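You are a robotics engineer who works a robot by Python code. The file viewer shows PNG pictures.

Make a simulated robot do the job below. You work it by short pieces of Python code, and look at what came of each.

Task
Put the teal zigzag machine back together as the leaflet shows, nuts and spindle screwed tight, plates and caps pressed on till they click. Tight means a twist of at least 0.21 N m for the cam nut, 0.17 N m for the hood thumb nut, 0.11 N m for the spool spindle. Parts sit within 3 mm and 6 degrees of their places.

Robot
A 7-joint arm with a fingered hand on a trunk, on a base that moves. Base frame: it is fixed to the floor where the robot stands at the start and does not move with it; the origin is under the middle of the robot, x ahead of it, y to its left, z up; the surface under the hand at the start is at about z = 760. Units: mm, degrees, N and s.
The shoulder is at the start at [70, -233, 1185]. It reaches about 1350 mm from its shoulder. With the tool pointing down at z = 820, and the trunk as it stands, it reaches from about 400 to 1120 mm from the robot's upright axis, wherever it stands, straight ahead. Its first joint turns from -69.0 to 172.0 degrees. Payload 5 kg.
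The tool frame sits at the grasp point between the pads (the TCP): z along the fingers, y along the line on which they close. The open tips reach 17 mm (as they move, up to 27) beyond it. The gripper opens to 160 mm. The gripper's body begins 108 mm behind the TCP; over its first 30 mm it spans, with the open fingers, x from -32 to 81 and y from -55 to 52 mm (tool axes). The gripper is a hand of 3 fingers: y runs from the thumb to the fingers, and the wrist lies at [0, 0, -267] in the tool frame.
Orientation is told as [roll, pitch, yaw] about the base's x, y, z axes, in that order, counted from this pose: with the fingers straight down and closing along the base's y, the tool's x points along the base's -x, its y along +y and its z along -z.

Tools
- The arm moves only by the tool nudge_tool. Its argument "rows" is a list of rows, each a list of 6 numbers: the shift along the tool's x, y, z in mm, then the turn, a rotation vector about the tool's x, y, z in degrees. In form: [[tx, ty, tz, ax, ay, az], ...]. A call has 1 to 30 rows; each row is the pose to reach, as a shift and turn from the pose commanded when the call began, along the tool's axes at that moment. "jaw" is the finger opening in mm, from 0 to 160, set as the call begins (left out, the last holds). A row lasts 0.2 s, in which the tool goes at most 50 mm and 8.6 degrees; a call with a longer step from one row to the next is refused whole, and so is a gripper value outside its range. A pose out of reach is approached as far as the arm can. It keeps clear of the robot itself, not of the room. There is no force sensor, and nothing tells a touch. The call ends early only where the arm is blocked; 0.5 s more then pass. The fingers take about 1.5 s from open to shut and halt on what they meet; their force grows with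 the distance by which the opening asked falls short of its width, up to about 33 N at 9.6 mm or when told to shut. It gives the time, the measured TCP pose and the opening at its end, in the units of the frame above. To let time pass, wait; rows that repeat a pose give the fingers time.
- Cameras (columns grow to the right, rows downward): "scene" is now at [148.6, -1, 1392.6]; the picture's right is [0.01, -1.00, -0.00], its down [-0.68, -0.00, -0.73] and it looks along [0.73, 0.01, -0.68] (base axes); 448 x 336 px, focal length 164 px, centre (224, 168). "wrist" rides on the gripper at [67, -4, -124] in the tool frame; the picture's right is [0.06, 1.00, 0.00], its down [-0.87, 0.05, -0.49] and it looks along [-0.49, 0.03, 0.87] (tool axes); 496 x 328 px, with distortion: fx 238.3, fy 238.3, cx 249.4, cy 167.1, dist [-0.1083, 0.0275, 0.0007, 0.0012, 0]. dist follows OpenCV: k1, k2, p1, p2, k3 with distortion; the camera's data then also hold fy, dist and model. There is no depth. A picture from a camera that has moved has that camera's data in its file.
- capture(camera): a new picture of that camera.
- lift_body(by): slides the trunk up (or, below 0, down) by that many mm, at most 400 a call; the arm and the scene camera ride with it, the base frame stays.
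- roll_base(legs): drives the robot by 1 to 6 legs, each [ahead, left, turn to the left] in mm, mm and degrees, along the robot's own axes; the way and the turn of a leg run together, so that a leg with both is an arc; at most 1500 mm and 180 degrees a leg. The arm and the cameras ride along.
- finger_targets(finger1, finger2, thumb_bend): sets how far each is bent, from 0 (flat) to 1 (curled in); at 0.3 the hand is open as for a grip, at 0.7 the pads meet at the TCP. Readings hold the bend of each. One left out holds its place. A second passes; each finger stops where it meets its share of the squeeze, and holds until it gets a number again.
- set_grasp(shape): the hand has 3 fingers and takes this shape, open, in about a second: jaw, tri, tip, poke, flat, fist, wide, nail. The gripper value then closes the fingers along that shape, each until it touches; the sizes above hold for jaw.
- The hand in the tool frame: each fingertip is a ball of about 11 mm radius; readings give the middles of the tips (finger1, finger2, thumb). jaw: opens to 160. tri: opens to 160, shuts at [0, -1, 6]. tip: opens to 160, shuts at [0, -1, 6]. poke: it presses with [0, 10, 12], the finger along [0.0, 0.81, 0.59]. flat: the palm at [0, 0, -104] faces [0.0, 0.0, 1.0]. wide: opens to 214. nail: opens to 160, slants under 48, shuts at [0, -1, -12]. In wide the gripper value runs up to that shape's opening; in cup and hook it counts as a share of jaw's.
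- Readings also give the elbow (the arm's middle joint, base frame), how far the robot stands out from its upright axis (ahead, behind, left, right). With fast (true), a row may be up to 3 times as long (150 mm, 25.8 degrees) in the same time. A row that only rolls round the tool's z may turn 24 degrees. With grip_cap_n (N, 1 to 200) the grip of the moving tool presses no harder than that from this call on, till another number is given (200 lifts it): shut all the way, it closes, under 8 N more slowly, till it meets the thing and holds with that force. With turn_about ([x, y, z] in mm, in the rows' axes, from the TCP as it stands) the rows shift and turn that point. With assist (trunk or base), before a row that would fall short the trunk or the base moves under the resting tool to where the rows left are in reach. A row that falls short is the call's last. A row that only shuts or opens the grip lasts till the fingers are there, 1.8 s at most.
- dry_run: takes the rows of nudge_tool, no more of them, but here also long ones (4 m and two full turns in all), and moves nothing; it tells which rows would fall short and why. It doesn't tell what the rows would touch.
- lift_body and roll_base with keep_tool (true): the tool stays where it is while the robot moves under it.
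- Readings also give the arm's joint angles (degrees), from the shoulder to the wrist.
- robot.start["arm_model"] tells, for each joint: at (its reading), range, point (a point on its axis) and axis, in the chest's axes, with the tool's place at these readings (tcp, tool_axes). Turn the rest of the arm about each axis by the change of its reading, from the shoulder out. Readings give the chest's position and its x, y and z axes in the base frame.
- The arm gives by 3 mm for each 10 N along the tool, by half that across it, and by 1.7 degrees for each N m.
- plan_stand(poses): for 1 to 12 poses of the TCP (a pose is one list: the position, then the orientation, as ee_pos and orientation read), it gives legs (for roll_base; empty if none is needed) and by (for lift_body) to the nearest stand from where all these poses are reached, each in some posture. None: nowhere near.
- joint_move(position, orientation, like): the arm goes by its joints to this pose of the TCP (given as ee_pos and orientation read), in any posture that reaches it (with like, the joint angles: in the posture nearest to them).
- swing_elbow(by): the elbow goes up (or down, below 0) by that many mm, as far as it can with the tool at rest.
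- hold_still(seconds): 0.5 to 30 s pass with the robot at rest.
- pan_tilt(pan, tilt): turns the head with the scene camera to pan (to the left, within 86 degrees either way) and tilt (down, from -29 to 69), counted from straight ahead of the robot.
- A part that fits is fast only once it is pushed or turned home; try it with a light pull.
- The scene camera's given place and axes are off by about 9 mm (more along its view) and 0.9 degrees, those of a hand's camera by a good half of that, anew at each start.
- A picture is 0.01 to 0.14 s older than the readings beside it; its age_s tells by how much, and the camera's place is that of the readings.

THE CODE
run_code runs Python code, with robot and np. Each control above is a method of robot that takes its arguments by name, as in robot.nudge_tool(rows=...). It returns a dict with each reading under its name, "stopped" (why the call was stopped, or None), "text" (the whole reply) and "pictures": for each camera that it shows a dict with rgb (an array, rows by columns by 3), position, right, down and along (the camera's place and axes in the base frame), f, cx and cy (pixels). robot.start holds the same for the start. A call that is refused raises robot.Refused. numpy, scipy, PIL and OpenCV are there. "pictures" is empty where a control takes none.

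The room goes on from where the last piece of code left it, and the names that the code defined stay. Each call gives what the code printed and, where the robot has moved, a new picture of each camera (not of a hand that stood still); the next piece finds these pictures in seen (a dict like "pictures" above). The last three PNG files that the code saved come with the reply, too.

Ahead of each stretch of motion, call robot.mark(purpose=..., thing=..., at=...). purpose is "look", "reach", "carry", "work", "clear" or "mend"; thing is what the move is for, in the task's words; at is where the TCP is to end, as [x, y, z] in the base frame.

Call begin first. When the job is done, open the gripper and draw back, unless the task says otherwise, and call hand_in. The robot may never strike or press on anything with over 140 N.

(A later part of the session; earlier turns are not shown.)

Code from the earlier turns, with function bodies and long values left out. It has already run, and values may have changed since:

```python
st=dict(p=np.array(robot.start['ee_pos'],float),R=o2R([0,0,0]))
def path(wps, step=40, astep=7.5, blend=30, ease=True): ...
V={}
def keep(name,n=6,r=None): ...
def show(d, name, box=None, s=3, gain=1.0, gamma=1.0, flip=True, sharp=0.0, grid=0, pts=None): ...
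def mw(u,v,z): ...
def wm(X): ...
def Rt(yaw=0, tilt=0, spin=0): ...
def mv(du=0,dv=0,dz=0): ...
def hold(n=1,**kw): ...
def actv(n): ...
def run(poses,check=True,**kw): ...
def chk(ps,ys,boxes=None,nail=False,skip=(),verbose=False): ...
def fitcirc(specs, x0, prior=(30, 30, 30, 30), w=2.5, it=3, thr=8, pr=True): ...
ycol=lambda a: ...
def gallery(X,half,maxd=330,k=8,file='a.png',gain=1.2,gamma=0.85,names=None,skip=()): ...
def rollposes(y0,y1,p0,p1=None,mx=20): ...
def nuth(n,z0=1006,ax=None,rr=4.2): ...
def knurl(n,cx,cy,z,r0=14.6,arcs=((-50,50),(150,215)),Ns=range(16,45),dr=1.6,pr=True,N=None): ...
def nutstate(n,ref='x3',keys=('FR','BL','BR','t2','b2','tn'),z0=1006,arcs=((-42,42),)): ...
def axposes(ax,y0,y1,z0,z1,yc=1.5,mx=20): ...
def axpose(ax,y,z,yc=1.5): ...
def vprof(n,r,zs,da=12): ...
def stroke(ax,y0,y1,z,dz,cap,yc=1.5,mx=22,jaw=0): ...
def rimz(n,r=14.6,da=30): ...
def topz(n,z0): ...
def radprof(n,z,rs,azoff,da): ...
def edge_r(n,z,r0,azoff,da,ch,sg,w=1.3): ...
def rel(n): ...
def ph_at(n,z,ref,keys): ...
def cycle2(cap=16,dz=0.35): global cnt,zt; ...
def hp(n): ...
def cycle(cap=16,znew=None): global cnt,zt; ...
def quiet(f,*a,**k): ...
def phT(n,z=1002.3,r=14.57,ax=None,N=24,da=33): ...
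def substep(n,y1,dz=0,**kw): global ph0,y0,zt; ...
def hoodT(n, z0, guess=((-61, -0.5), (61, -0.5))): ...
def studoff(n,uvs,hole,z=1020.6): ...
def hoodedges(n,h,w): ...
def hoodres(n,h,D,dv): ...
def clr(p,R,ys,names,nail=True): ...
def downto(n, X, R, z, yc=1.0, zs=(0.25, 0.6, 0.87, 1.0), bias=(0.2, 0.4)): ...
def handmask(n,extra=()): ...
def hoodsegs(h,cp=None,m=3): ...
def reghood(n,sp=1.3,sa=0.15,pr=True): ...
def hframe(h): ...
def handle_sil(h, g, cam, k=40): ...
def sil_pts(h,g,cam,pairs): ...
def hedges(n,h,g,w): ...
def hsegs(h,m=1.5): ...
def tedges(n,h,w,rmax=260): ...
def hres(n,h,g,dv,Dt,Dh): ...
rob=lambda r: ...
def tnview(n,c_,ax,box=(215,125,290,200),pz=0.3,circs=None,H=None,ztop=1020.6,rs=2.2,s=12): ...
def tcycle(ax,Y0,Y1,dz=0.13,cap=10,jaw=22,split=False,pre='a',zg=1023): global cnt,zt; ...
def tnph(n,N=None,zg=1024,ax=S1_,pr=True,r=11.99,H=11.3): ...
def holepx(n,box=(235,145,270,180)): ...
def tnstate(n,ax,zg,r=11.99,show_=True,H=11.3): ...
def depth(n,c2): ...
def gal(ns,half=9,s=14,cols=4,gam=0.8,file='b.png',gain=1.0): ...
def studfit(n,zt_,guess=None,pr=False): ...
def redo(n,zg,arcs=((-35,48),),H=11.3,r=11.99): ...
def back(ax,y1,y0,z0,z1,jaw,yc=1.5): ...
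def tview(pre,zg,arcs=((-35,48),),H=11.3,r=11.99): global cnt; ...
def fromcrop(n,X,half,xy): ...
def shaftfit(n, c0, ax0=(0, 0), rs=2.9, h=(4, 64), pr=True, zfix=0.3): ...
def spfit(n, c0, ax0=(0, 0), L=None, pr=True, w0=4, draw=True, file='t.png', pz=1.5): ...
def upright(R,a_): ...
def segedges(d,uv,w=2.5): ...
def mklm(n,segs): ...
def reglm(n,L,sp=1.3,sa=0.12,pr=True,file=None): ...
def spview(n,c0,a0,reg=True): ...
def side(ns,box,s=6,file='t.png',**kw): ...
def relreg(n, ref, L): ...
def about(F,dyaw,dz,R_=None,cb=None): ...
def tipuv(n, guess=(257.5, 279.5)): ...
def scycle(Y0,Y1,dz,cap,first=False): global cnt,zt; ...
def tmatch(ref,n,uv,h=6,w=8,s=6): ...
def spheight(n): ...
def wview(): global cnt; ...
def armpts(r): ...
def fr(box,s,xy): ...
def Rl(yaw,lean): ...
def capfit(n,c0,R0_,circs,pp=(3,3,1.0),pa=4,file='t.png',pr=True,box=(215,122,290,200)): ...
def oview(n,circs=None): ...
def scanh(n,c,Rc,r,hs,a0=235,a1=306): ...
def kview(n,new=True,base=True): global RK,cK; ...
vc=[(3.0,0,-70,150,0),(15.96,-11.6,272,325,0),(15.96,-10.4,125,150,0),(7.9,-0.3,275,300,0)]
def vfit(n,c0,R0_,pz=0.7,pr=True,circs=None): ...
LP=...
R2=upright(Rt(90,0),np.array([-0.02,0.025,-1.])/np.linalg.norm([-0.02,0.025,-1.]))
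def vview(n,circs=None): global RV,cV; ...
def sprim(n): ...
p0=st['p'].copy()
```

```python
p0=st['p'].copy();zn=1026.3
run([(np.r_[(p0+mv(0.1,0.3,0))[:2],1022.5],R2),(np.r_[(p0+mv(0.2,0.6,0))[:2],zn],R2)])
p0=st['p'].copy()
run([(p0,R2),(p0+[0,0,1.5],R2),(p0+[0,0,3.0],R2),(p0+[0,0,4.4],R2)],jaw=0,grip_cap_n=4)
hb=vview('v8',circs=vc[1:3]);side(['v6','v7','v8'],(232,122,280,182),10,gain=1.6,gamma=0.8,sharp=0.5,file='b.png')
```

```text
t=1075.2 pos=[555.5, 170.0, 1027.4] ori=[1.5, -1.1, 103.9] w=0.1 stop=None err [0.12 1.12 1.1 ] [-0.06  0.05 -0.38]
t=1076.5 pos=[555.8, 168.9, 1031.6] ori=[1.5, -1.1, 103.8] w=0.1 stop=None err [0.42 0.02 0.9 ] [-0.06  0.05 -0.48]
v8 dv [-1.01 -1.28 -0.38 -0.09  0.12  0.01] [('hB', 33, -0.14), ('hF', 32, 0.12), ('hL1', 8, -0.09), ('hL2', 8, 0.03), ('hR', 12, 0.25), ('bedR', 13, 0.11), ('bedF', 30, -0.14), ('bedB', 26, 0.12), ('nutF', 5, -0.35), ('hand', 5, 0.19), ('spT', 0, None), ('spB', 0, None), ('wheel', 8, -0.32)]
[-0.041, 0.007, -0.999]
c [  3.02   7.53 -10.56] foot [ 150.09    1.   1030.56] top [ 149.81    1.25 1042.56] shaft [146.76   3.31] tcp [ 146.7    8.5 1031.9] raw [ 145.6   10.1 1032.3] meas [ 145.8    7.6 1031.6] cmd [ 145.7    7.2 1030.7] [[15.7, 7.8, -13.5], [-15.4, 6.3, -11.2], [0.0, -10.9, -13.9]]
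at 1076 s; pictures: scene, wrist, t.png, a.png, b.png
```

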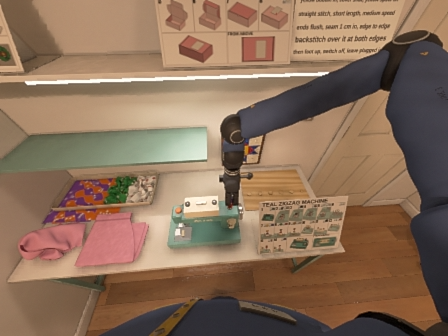

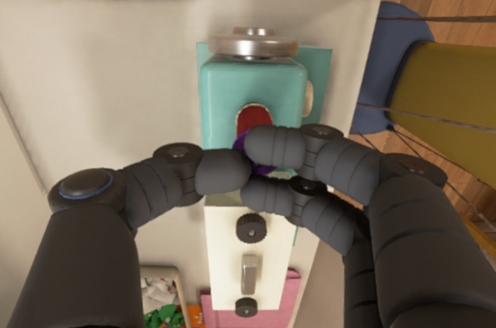

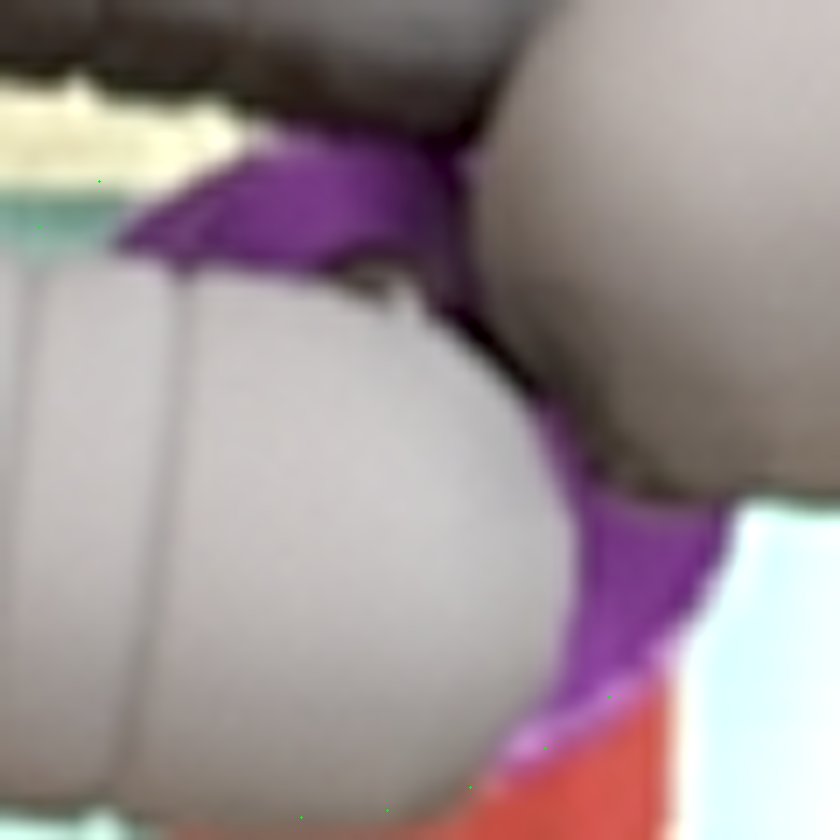

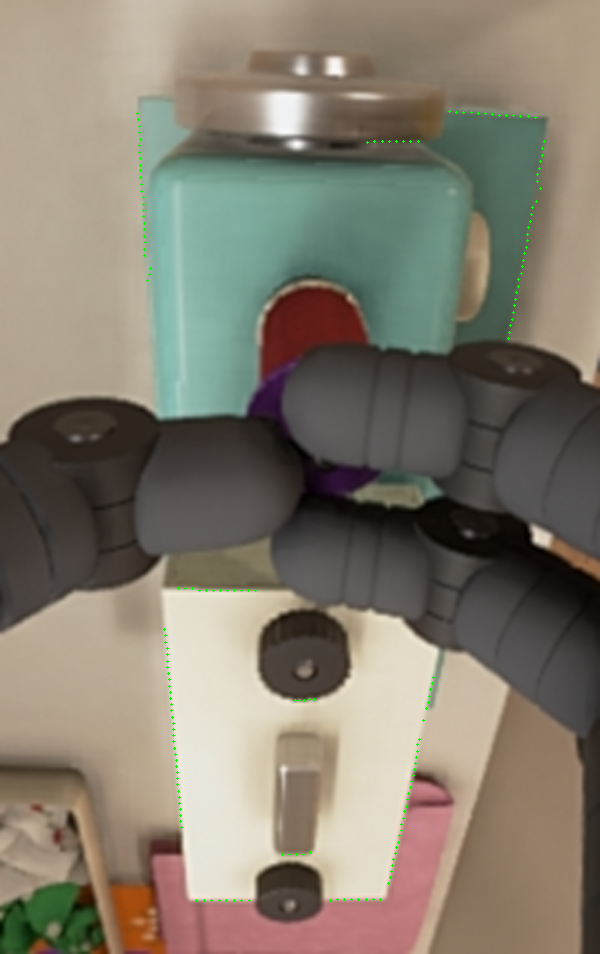

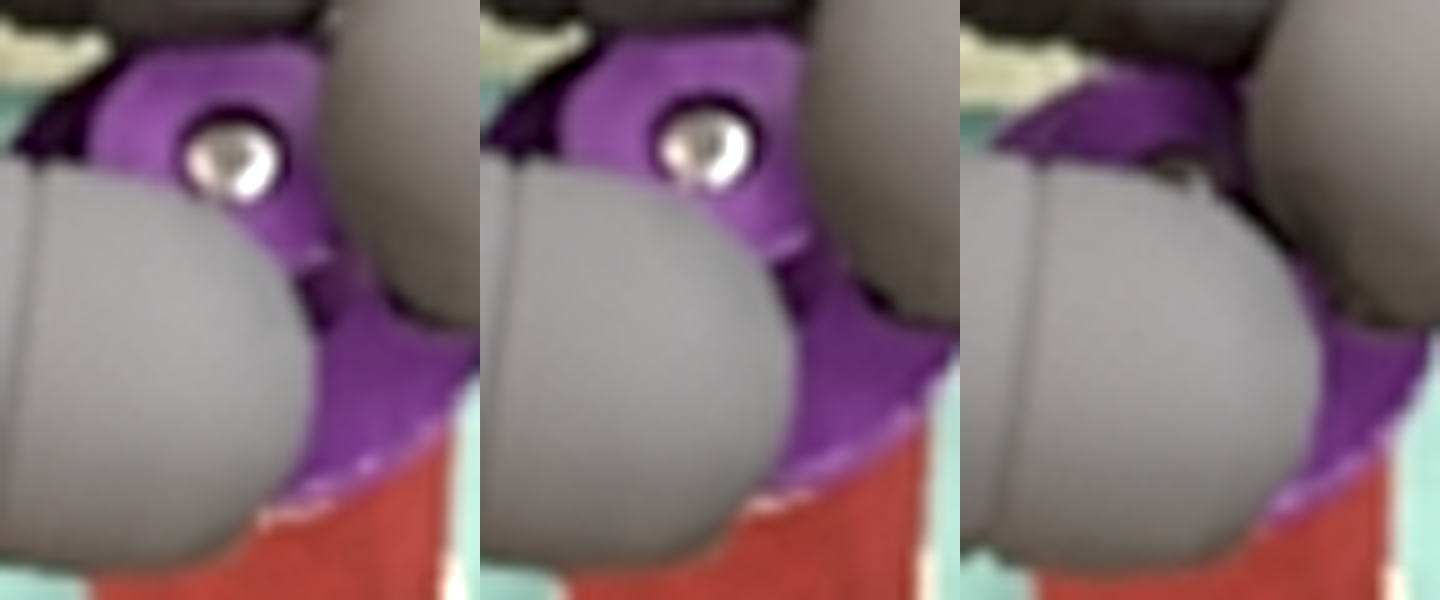

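```python
hold(3,jaw=26)
keep('v9',n=10);V['v9']['dv']=np.zeros(6);pts=reglm('v9',LP);p,Rv=actv('v9');print(wm(p),st['r']['fingertips'])
side(['v1','v9'],(222,112,288,190),10,gain=1.5,gamma=0.8,sharp=0.5,file='b.png')
xf=fitcirc({'v9':(-60,110,0)},[146.8,3.2,1024,15.96],prior=(3,3,0.01,0.01),w=2.5,thr=5)
xh=fitcirc({'v9':(100,260,0)},[146.8,3.2,1036,3.0],prior=(3,3,0.01,0.01),w=1.5,thr=5)
xk=fitcirc({'v9':(-50,50,0)},[146.8,3.2,1035.7,7.9],prior=(3,3,0.01,0.01),w=1.5,thr=3)
```

```text
t=1078.0 pos=[555.4, 168.9, 1031.5] ori=[1.5, -1.0, 103.9] w=25.6 stop=None err [0.02 0.02 0.8 ] [-0.16  0.03 -0.38]
v9 dv [-1.04 -1.06 -0.38 -0.12  0.11  0.02] [('hB', 33, -0.16), ('hF', 33, 0.15), ('hL1', 8, -0.14), ('hL2', 8, 0.01), ('hR', 12, 0.37), ('bedR', 13, 0.15), ('bedF', 29, -0.11), ('bedB', 27, 0.1), ('nutF', 5, -0.28), ('hand', 5, 0.17), ('spT', 1, -0.78), ('spB', 0, None), ('wheel', 5, -0.31)]
[ 146.47    8.2  1031.8 ] [[14.7, 22.2, -12.5], [-14.6, 24.4, -12.0], [0.1, -24.3, -13.0]]
circle [ 146.29    2.96 1024.     15.96] D=31.9 n [28] rms px 0.78
circle [ 147.41    3.32 1036.      3.  ] D=6.0 n [28] rms px 0.55
circle [ 145.84    3.39 1035.7     7.9 ] D=15.8 n [20] rms px 0.11
at 1078 s; pictures: scene, wrist, b.png
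```

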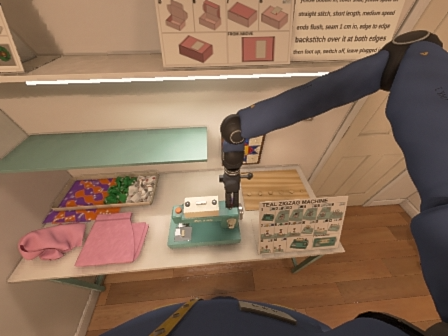

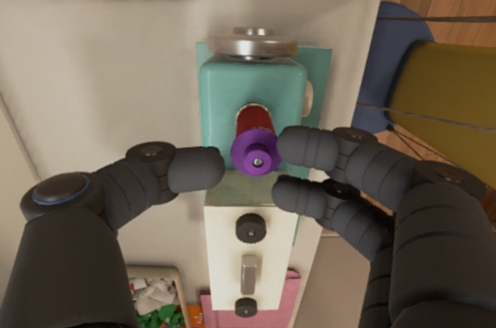

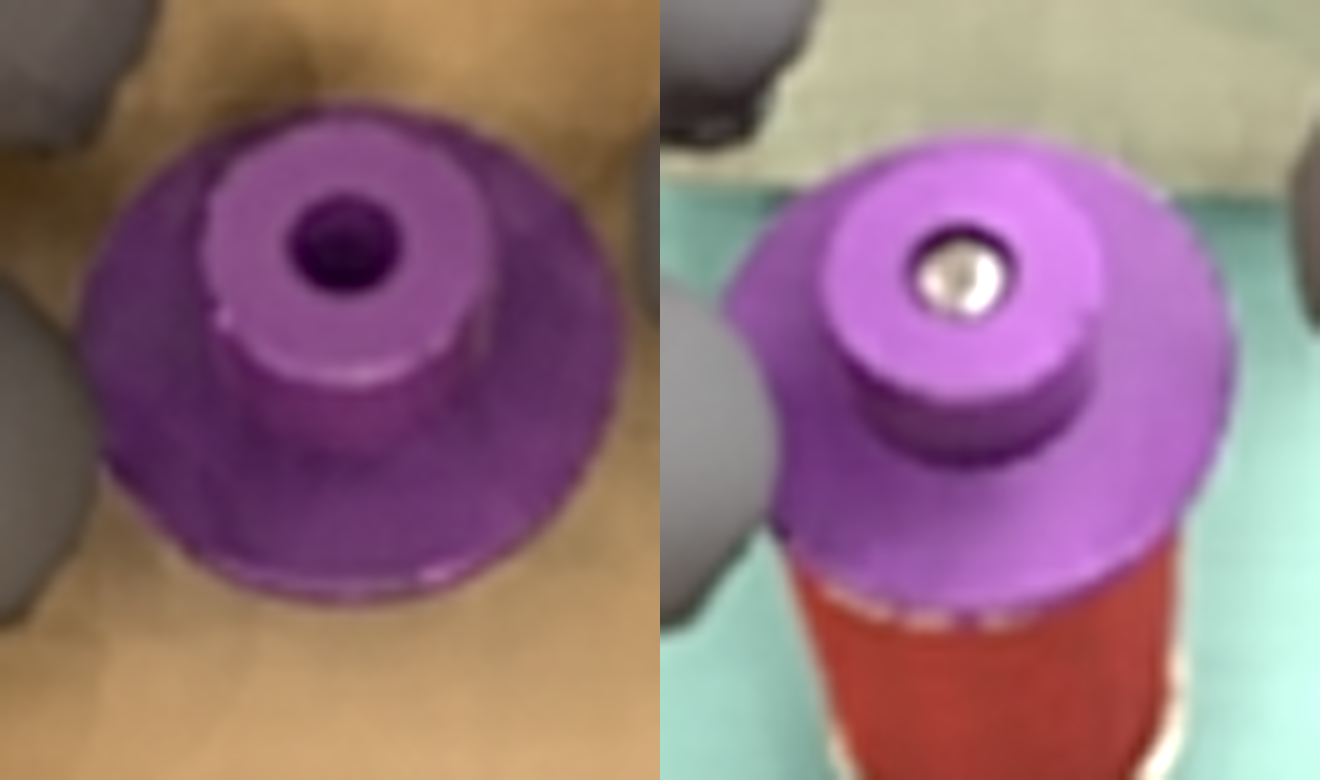

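```python
p0=st['p'].copy();pg=np.r_[(p0+mv(0,-0.8,0))[:2],1025.9]
run([(0.5*(p0+pg),R2),(pg,R2)])
hold(2,jaw=0,grip_cap_n=6)
keep('v10');V['v10']['dv']=np.zeros(6);reglm('v10',LP,pr=False);print(wm(actv('v10')[0]).round(1),st['r']['fingertips'])
run([(pg+[0,0,1.6],R2),(pg+[0,0,3.2],R2)])
keep('v11');V['v11']['dv']=np.zeros(6);reglm('v11',LP,pr=False);print(wm(actv('v11')[0]).round(1),st['r']['fingertips'])
side(['v4','v10','v11'],(232,122,280,182),10,gain=1.5,gamma=0.8,sharp=0.5,file='b.png')
```

```text
t=1078.9 pos=[555.9, 169.6, 1027.3] ori=[1.6, -1.0, 103.8] w=25.6 stop=None err [1.3  0.92 1.4 ] [-0.18  0.13 -0.48]
t=1080.6 pos=[555.7, 169.6, 1027.2] ori=[1.5, -1.0, 103.8] w=1.8 stop=None err [1.1  0.92 1.3 ] [-0.16  0.03 -0.48]
[ 146.6    7.4 1026.4] [[14.8, 10.5, -12.2], [-15.1, 11.3, -12.0], [0.7, -13.8, -13.7]]
t=1081.3 pos=[555.8, 168.4, 1029.3] ori=[1.5, -1.0, 103.8] w=1.6 stop=None err [ 1.2  -0.28  0.2 ] [-0.16  0.03 -0.48]
[ 146.7    7.7 1029.5] [[14.8, 9.0, -12.1], [-15.0, 9.6, -12.0], [-0.5, -13.3, -14.2]]
at 1081 s; pictures: scene, wrist, b.png
```

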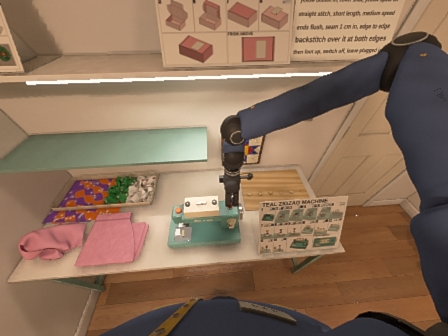

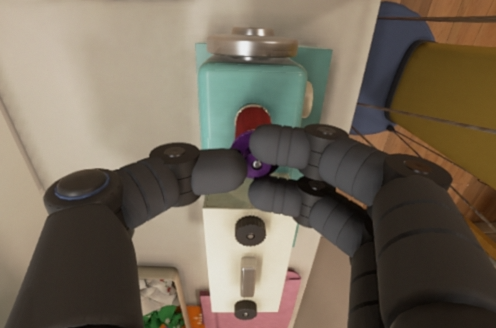

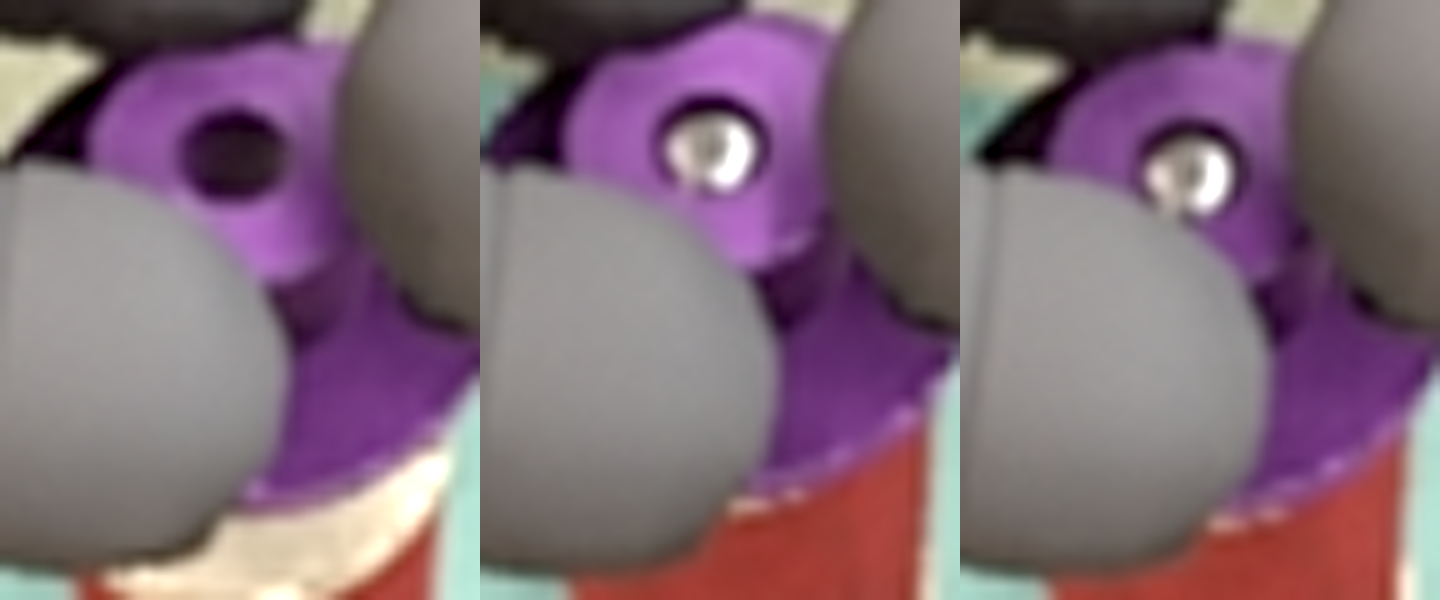

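```python
run([(np.r_[pg[:2],z],R2) for z in (1026,1022.5,1019,1016.5,1014.3)],jaw=0,grip_cap_n=5)
keep('v12',n=10);V['v12']['dv']=np.zeros(6);reglm('v12',LP,pr=False);print(wm(actv('v12')[0]).round(1),st['r']['fingertips'])
side(['v7','v10','v12'],(232,122,280,182),10,gain=1.5,gamma=0.8,sharp=0.5,file='b.png')
def tipoff(n):
    c2,off=studfit(n,-10.0,pr=True)
for n in ('v6','v7','v9','v10','v11','v12'):
    try:
        p,Rv=actv(n);t=Rv.T@(mw(146.8,3.3,1036.2)-p);studfit(n,t[2],guess=t[:2],pr=True)
    except Exception as e: print(n,e)
```

```text
t=1082.5 pos=[556.3, 170.3, 1022.2] ori=[1.5, -1.1, 103.8] w=3.7 stop=None err [1.7  1.62 7.9 ] [-0.06  0.05 -0.48]
[ 146.4    8.1 1023.1] [[14.8, 10.0, -14.0], [-14.9, 9.8, -14.8], [-0.2, -11.8, -15.9]]
v6 hole [-0.08  4.29] off [ 0.96 -0.18] lv [ 60.  29. 114.] rms 15.9
v7 hole [-0.08  4.64] off [ 0.96 -0.25] lv [ 62.  28. 116.] rms 15.9
v9 hole [-0.61  5.18] off [ 0.92 -0.32] lv [116.  49. 141.] rms 13.1
v10 hole [-0.67  4.46] off [ 0.89 -0.29] lv [ 81.  34. 127.] rms 16.8
v11 hole [-0.88  4.72] off [ 0.97 -0.35] lv [ 66.  33. 122.] rms 16.1
v12 hole [-0.63  5.29] off [ 0.9  -0.35] lv [ 82.  36. 122.] rms 15.9
at 1083 s; pictures: scene, wrist, b.png
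```

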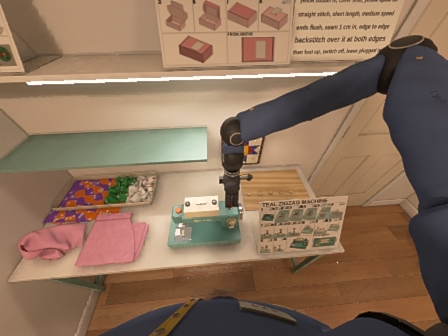

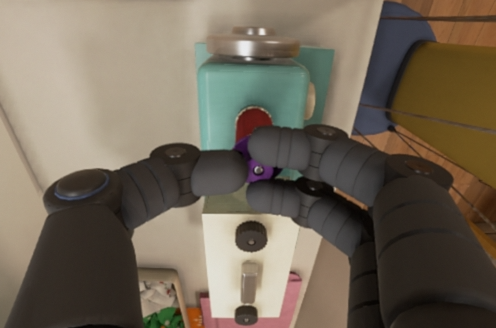

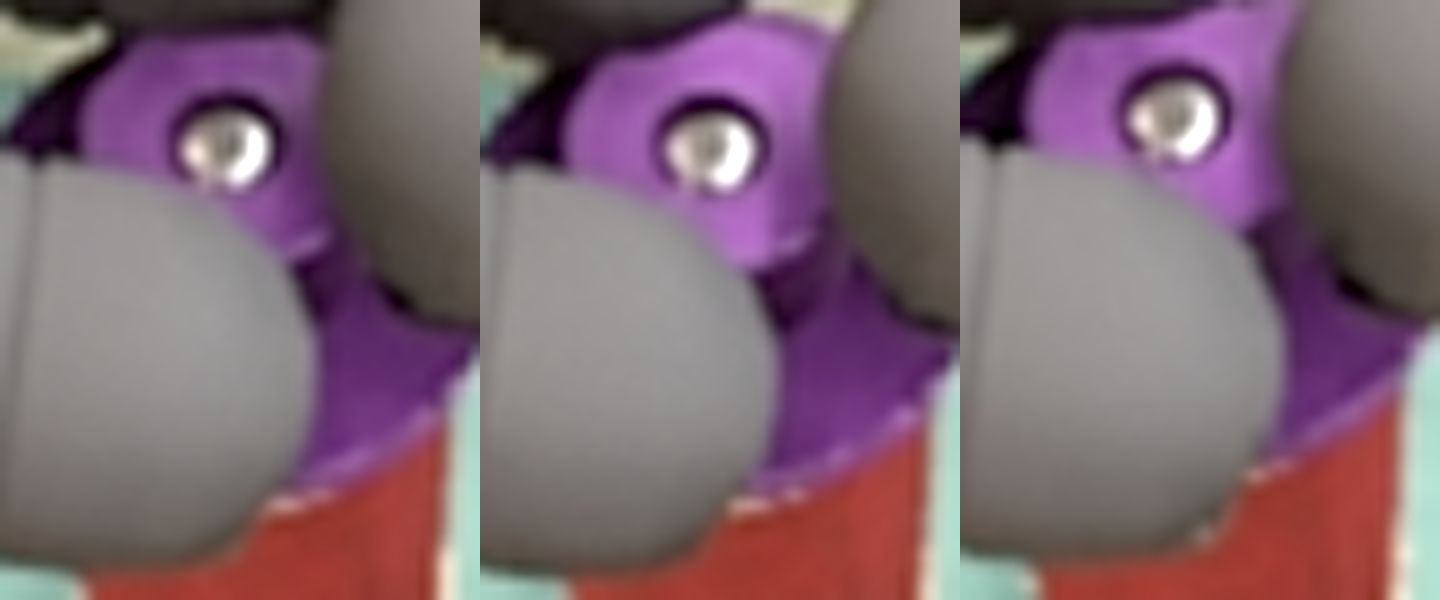

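```python
run([(np.r_[pg[:2],z],R2) for z in (1011.8,1009.6)])
keep('v13',n=10);V['v13']['dv']=np.zeros(6);reglm('v13',LP,pr=False);print(wm(actv('v13')[0]).round(1),st['r']['fingertips'])
side(['v10','v12','v13'],(232,122,280,182),10,gain=1.5,gamma=0.8,sharp=0.5,file='b.png')
n='v13';p,Rv=actv(n);t=Rv.T@(mw(146.8,3.3,1036.2)-p);studfit(n,t[2],guess=t[:2],pr=True)
```

```text
t=1083.3 pos=[557.4, 169.6, 1021.6] ori=[1.5, -1.1, 103.8] w=5.1 stop=None err [ 2.8   0.92 12.  ] [-0.06  0.05 -0.48]
[ 146.4    8.2 1022.3] [[14.9, 9.9, -14.2], [-14.9, 9.8, -14.8], [-0.2, -11.8, -15.9]]
v13 hole [-0.61  5.26] off [ 1.01 -0.24] lv [ 86.  36. 125.] rms 15.0
at 1083 s; pictures: scene, wrist, b.png
```

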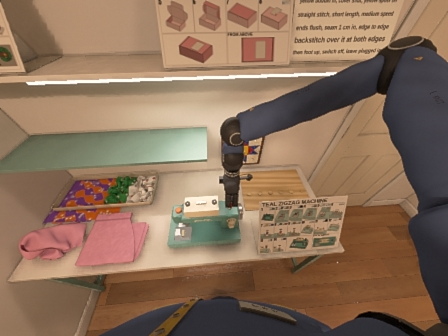

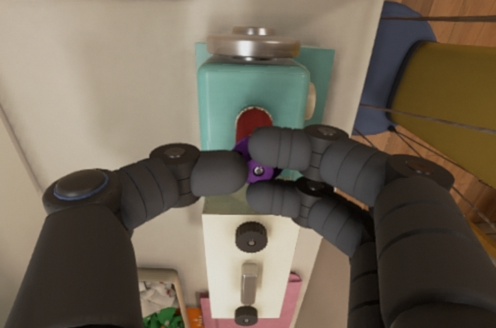

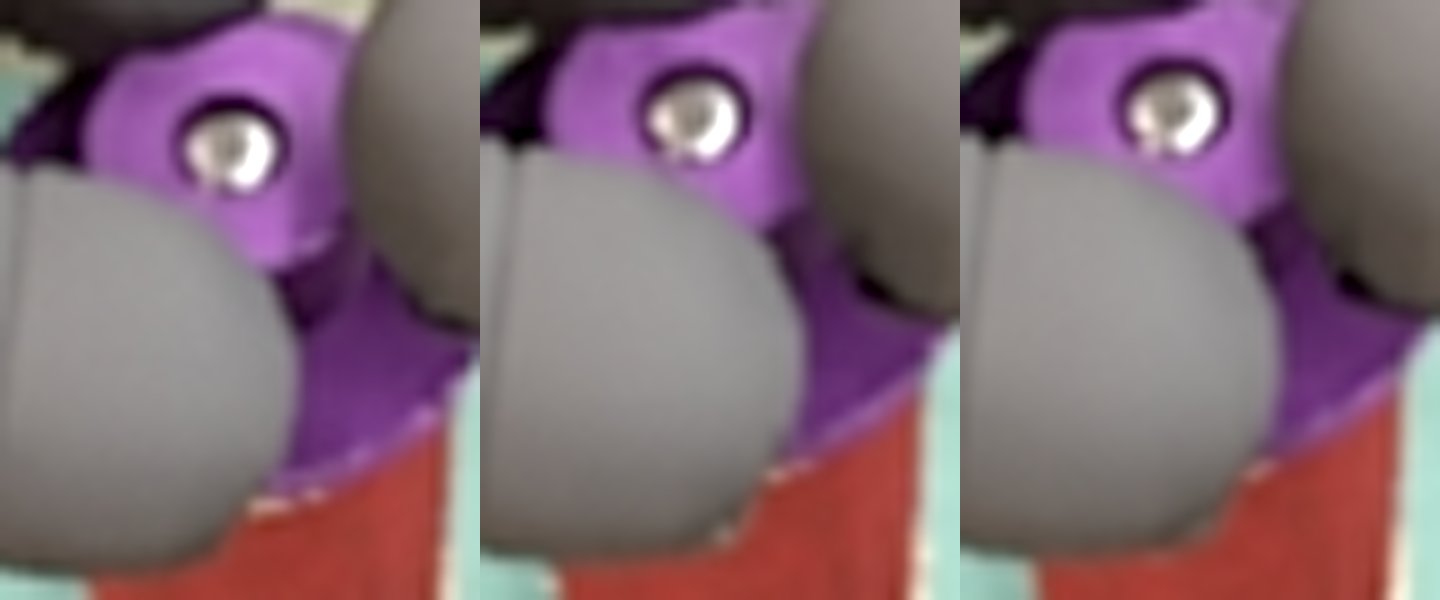

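```python
pe=mw(130,-95,1140);Re=Rt(90,0)
robot.mark(purpose='clear',thing='purple cap',at=list(map(float,pe)))
run([(np.r_[pg[:2],z],R2) for z in (1016,1024.5)])
p0=st['p'].copy()
run([(p0+[0,0,2],R2),(p0+[0,0,3.5],R2),(p0+[0,0,12],R2),(p0+[0,0,32],R2)],jaw=30,grip_cap_n=200)
ps=path([(p0+[0,0,62],R2),(pe,Re)],step=40,blend=25);chk(ps,(30,30,-30),nail=True);chk(ps[-1:],(91,91,-92))
run(ps,jaw=100)
keep('z20',n=10);V['z20']['dv']=np.zeros(6)
show(V['z20'],'a.png',None,3,sharp=0.4)
ps_=[robot.capture(camera='scene')['pictures']['scene'] for i in range(10)]
sc2=dict(ps_[-1]);sc2['f32']=np.mean([p['rgb'].astype(np.float32) for p in ps_],0)
show(sc2,'b.png',(150,160,330,260),7,flip=False,sharp=0.6,gain=1.1)
```

```text
t=1084.2 pos=[555.9, 169.8, 1027.7] ori=[1.5, -1.0, 103.8] w=0.9 stop=None err [1.3  1.12 3.2 ] [-0.16  0.03 -0.48]
t=1085.5 pos=[557.1, 170.4, 1056.1] ori=[1.5, -1.2, 103.7] w=28.6 stop=None err [ 2.5   1.72 -0.4 ] [ 0.04  0.08 -0.58]
5 rows [(45.2, 'shaft', 'th0', 0), (54.2, 'spool', 'th0', 0), (73.5, 'nutR', 'f20', 0), (79.5, 'hood', 'f20', 0), (108.4, 'handle', 'f20', 0), (108.5, 'spin', 'th0', 0), (119.4, 'arm', 'th0', 0)]
1 rows [(85.9, 'shaft', 'th0', 0), (99.6, 'spool', 'th0', 0), (110.6, 'nutR', 'th0', 0), (119.9, 'hood', 'th0', 0), (135.1, 'handle', 'th0', 0), (154.6, 'spin', 'th0', 0), (167.1, 'arm', 'th0', 0)]
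t=1087.0 pos=[452.8, 158.2, 1142.2] ori=[-0.2, -0.1, 104.1] w=99.8 stop=None err [ 0.31 -0.69  2.2 ] [ 0.15 -0.17 -0.2 ]
at 1087 s; pictures: scene, wrist, a.png, b.png
```

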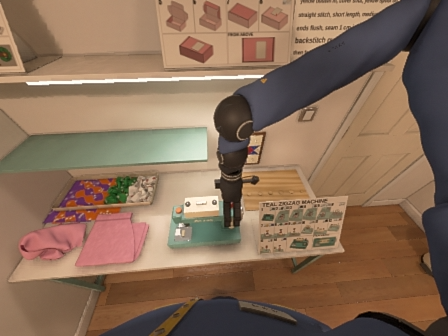

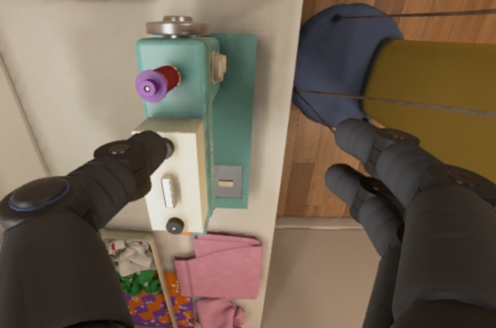

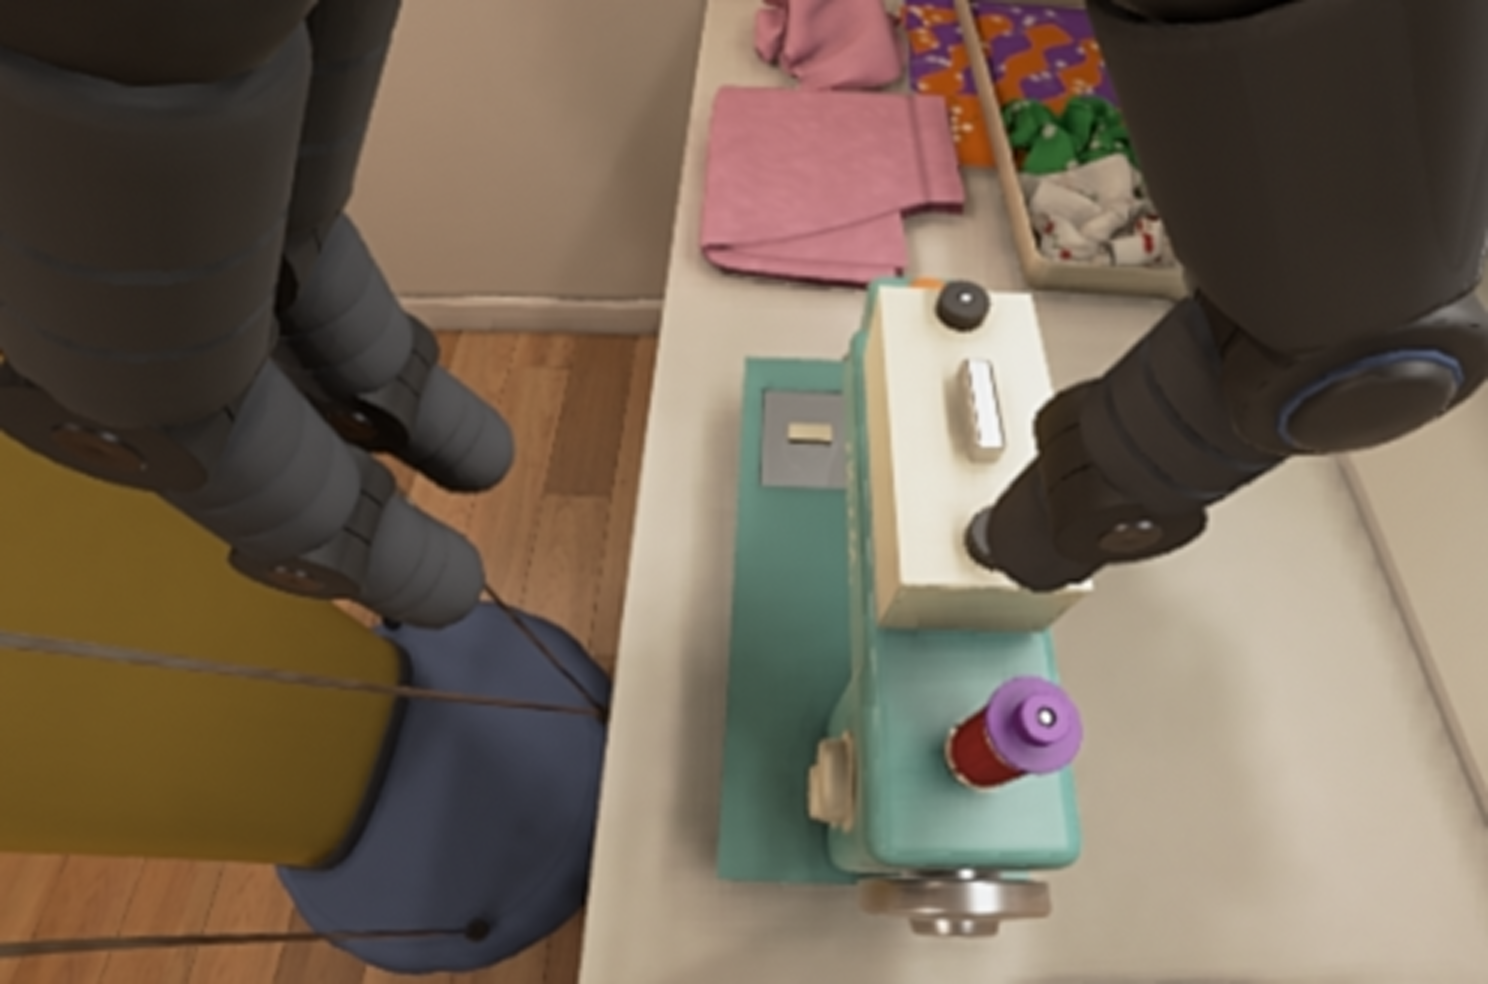

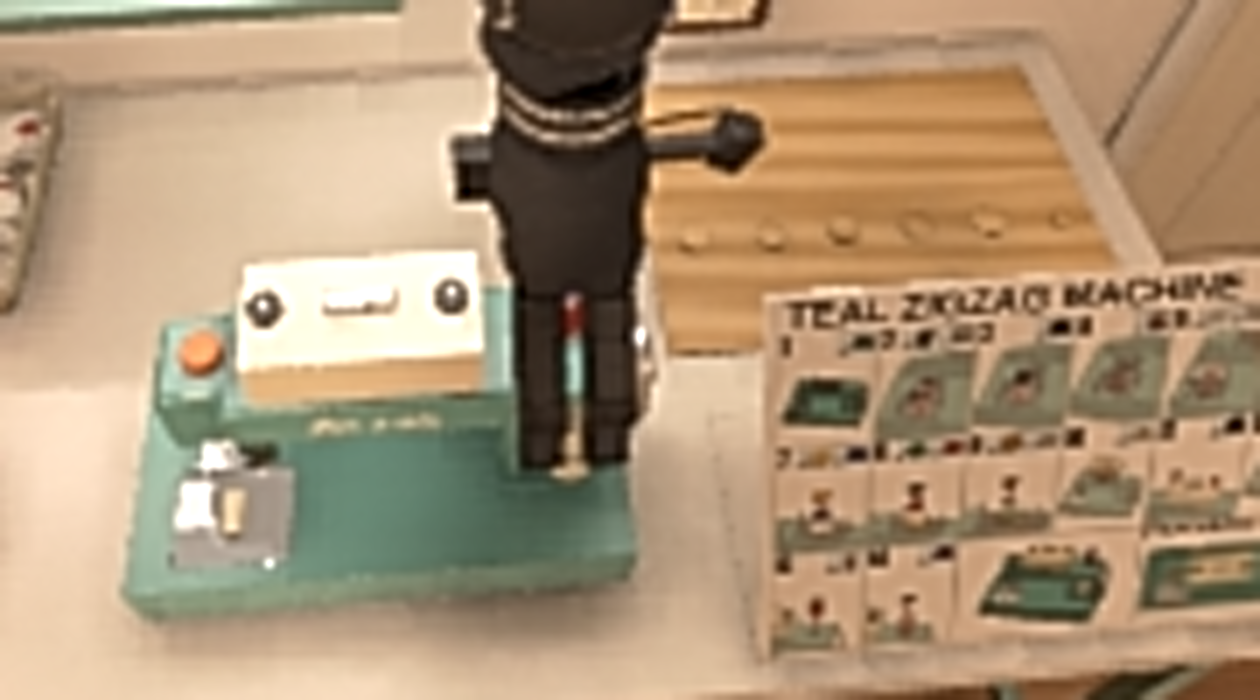

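Request:
hand_in()

```text
Handed in.
```

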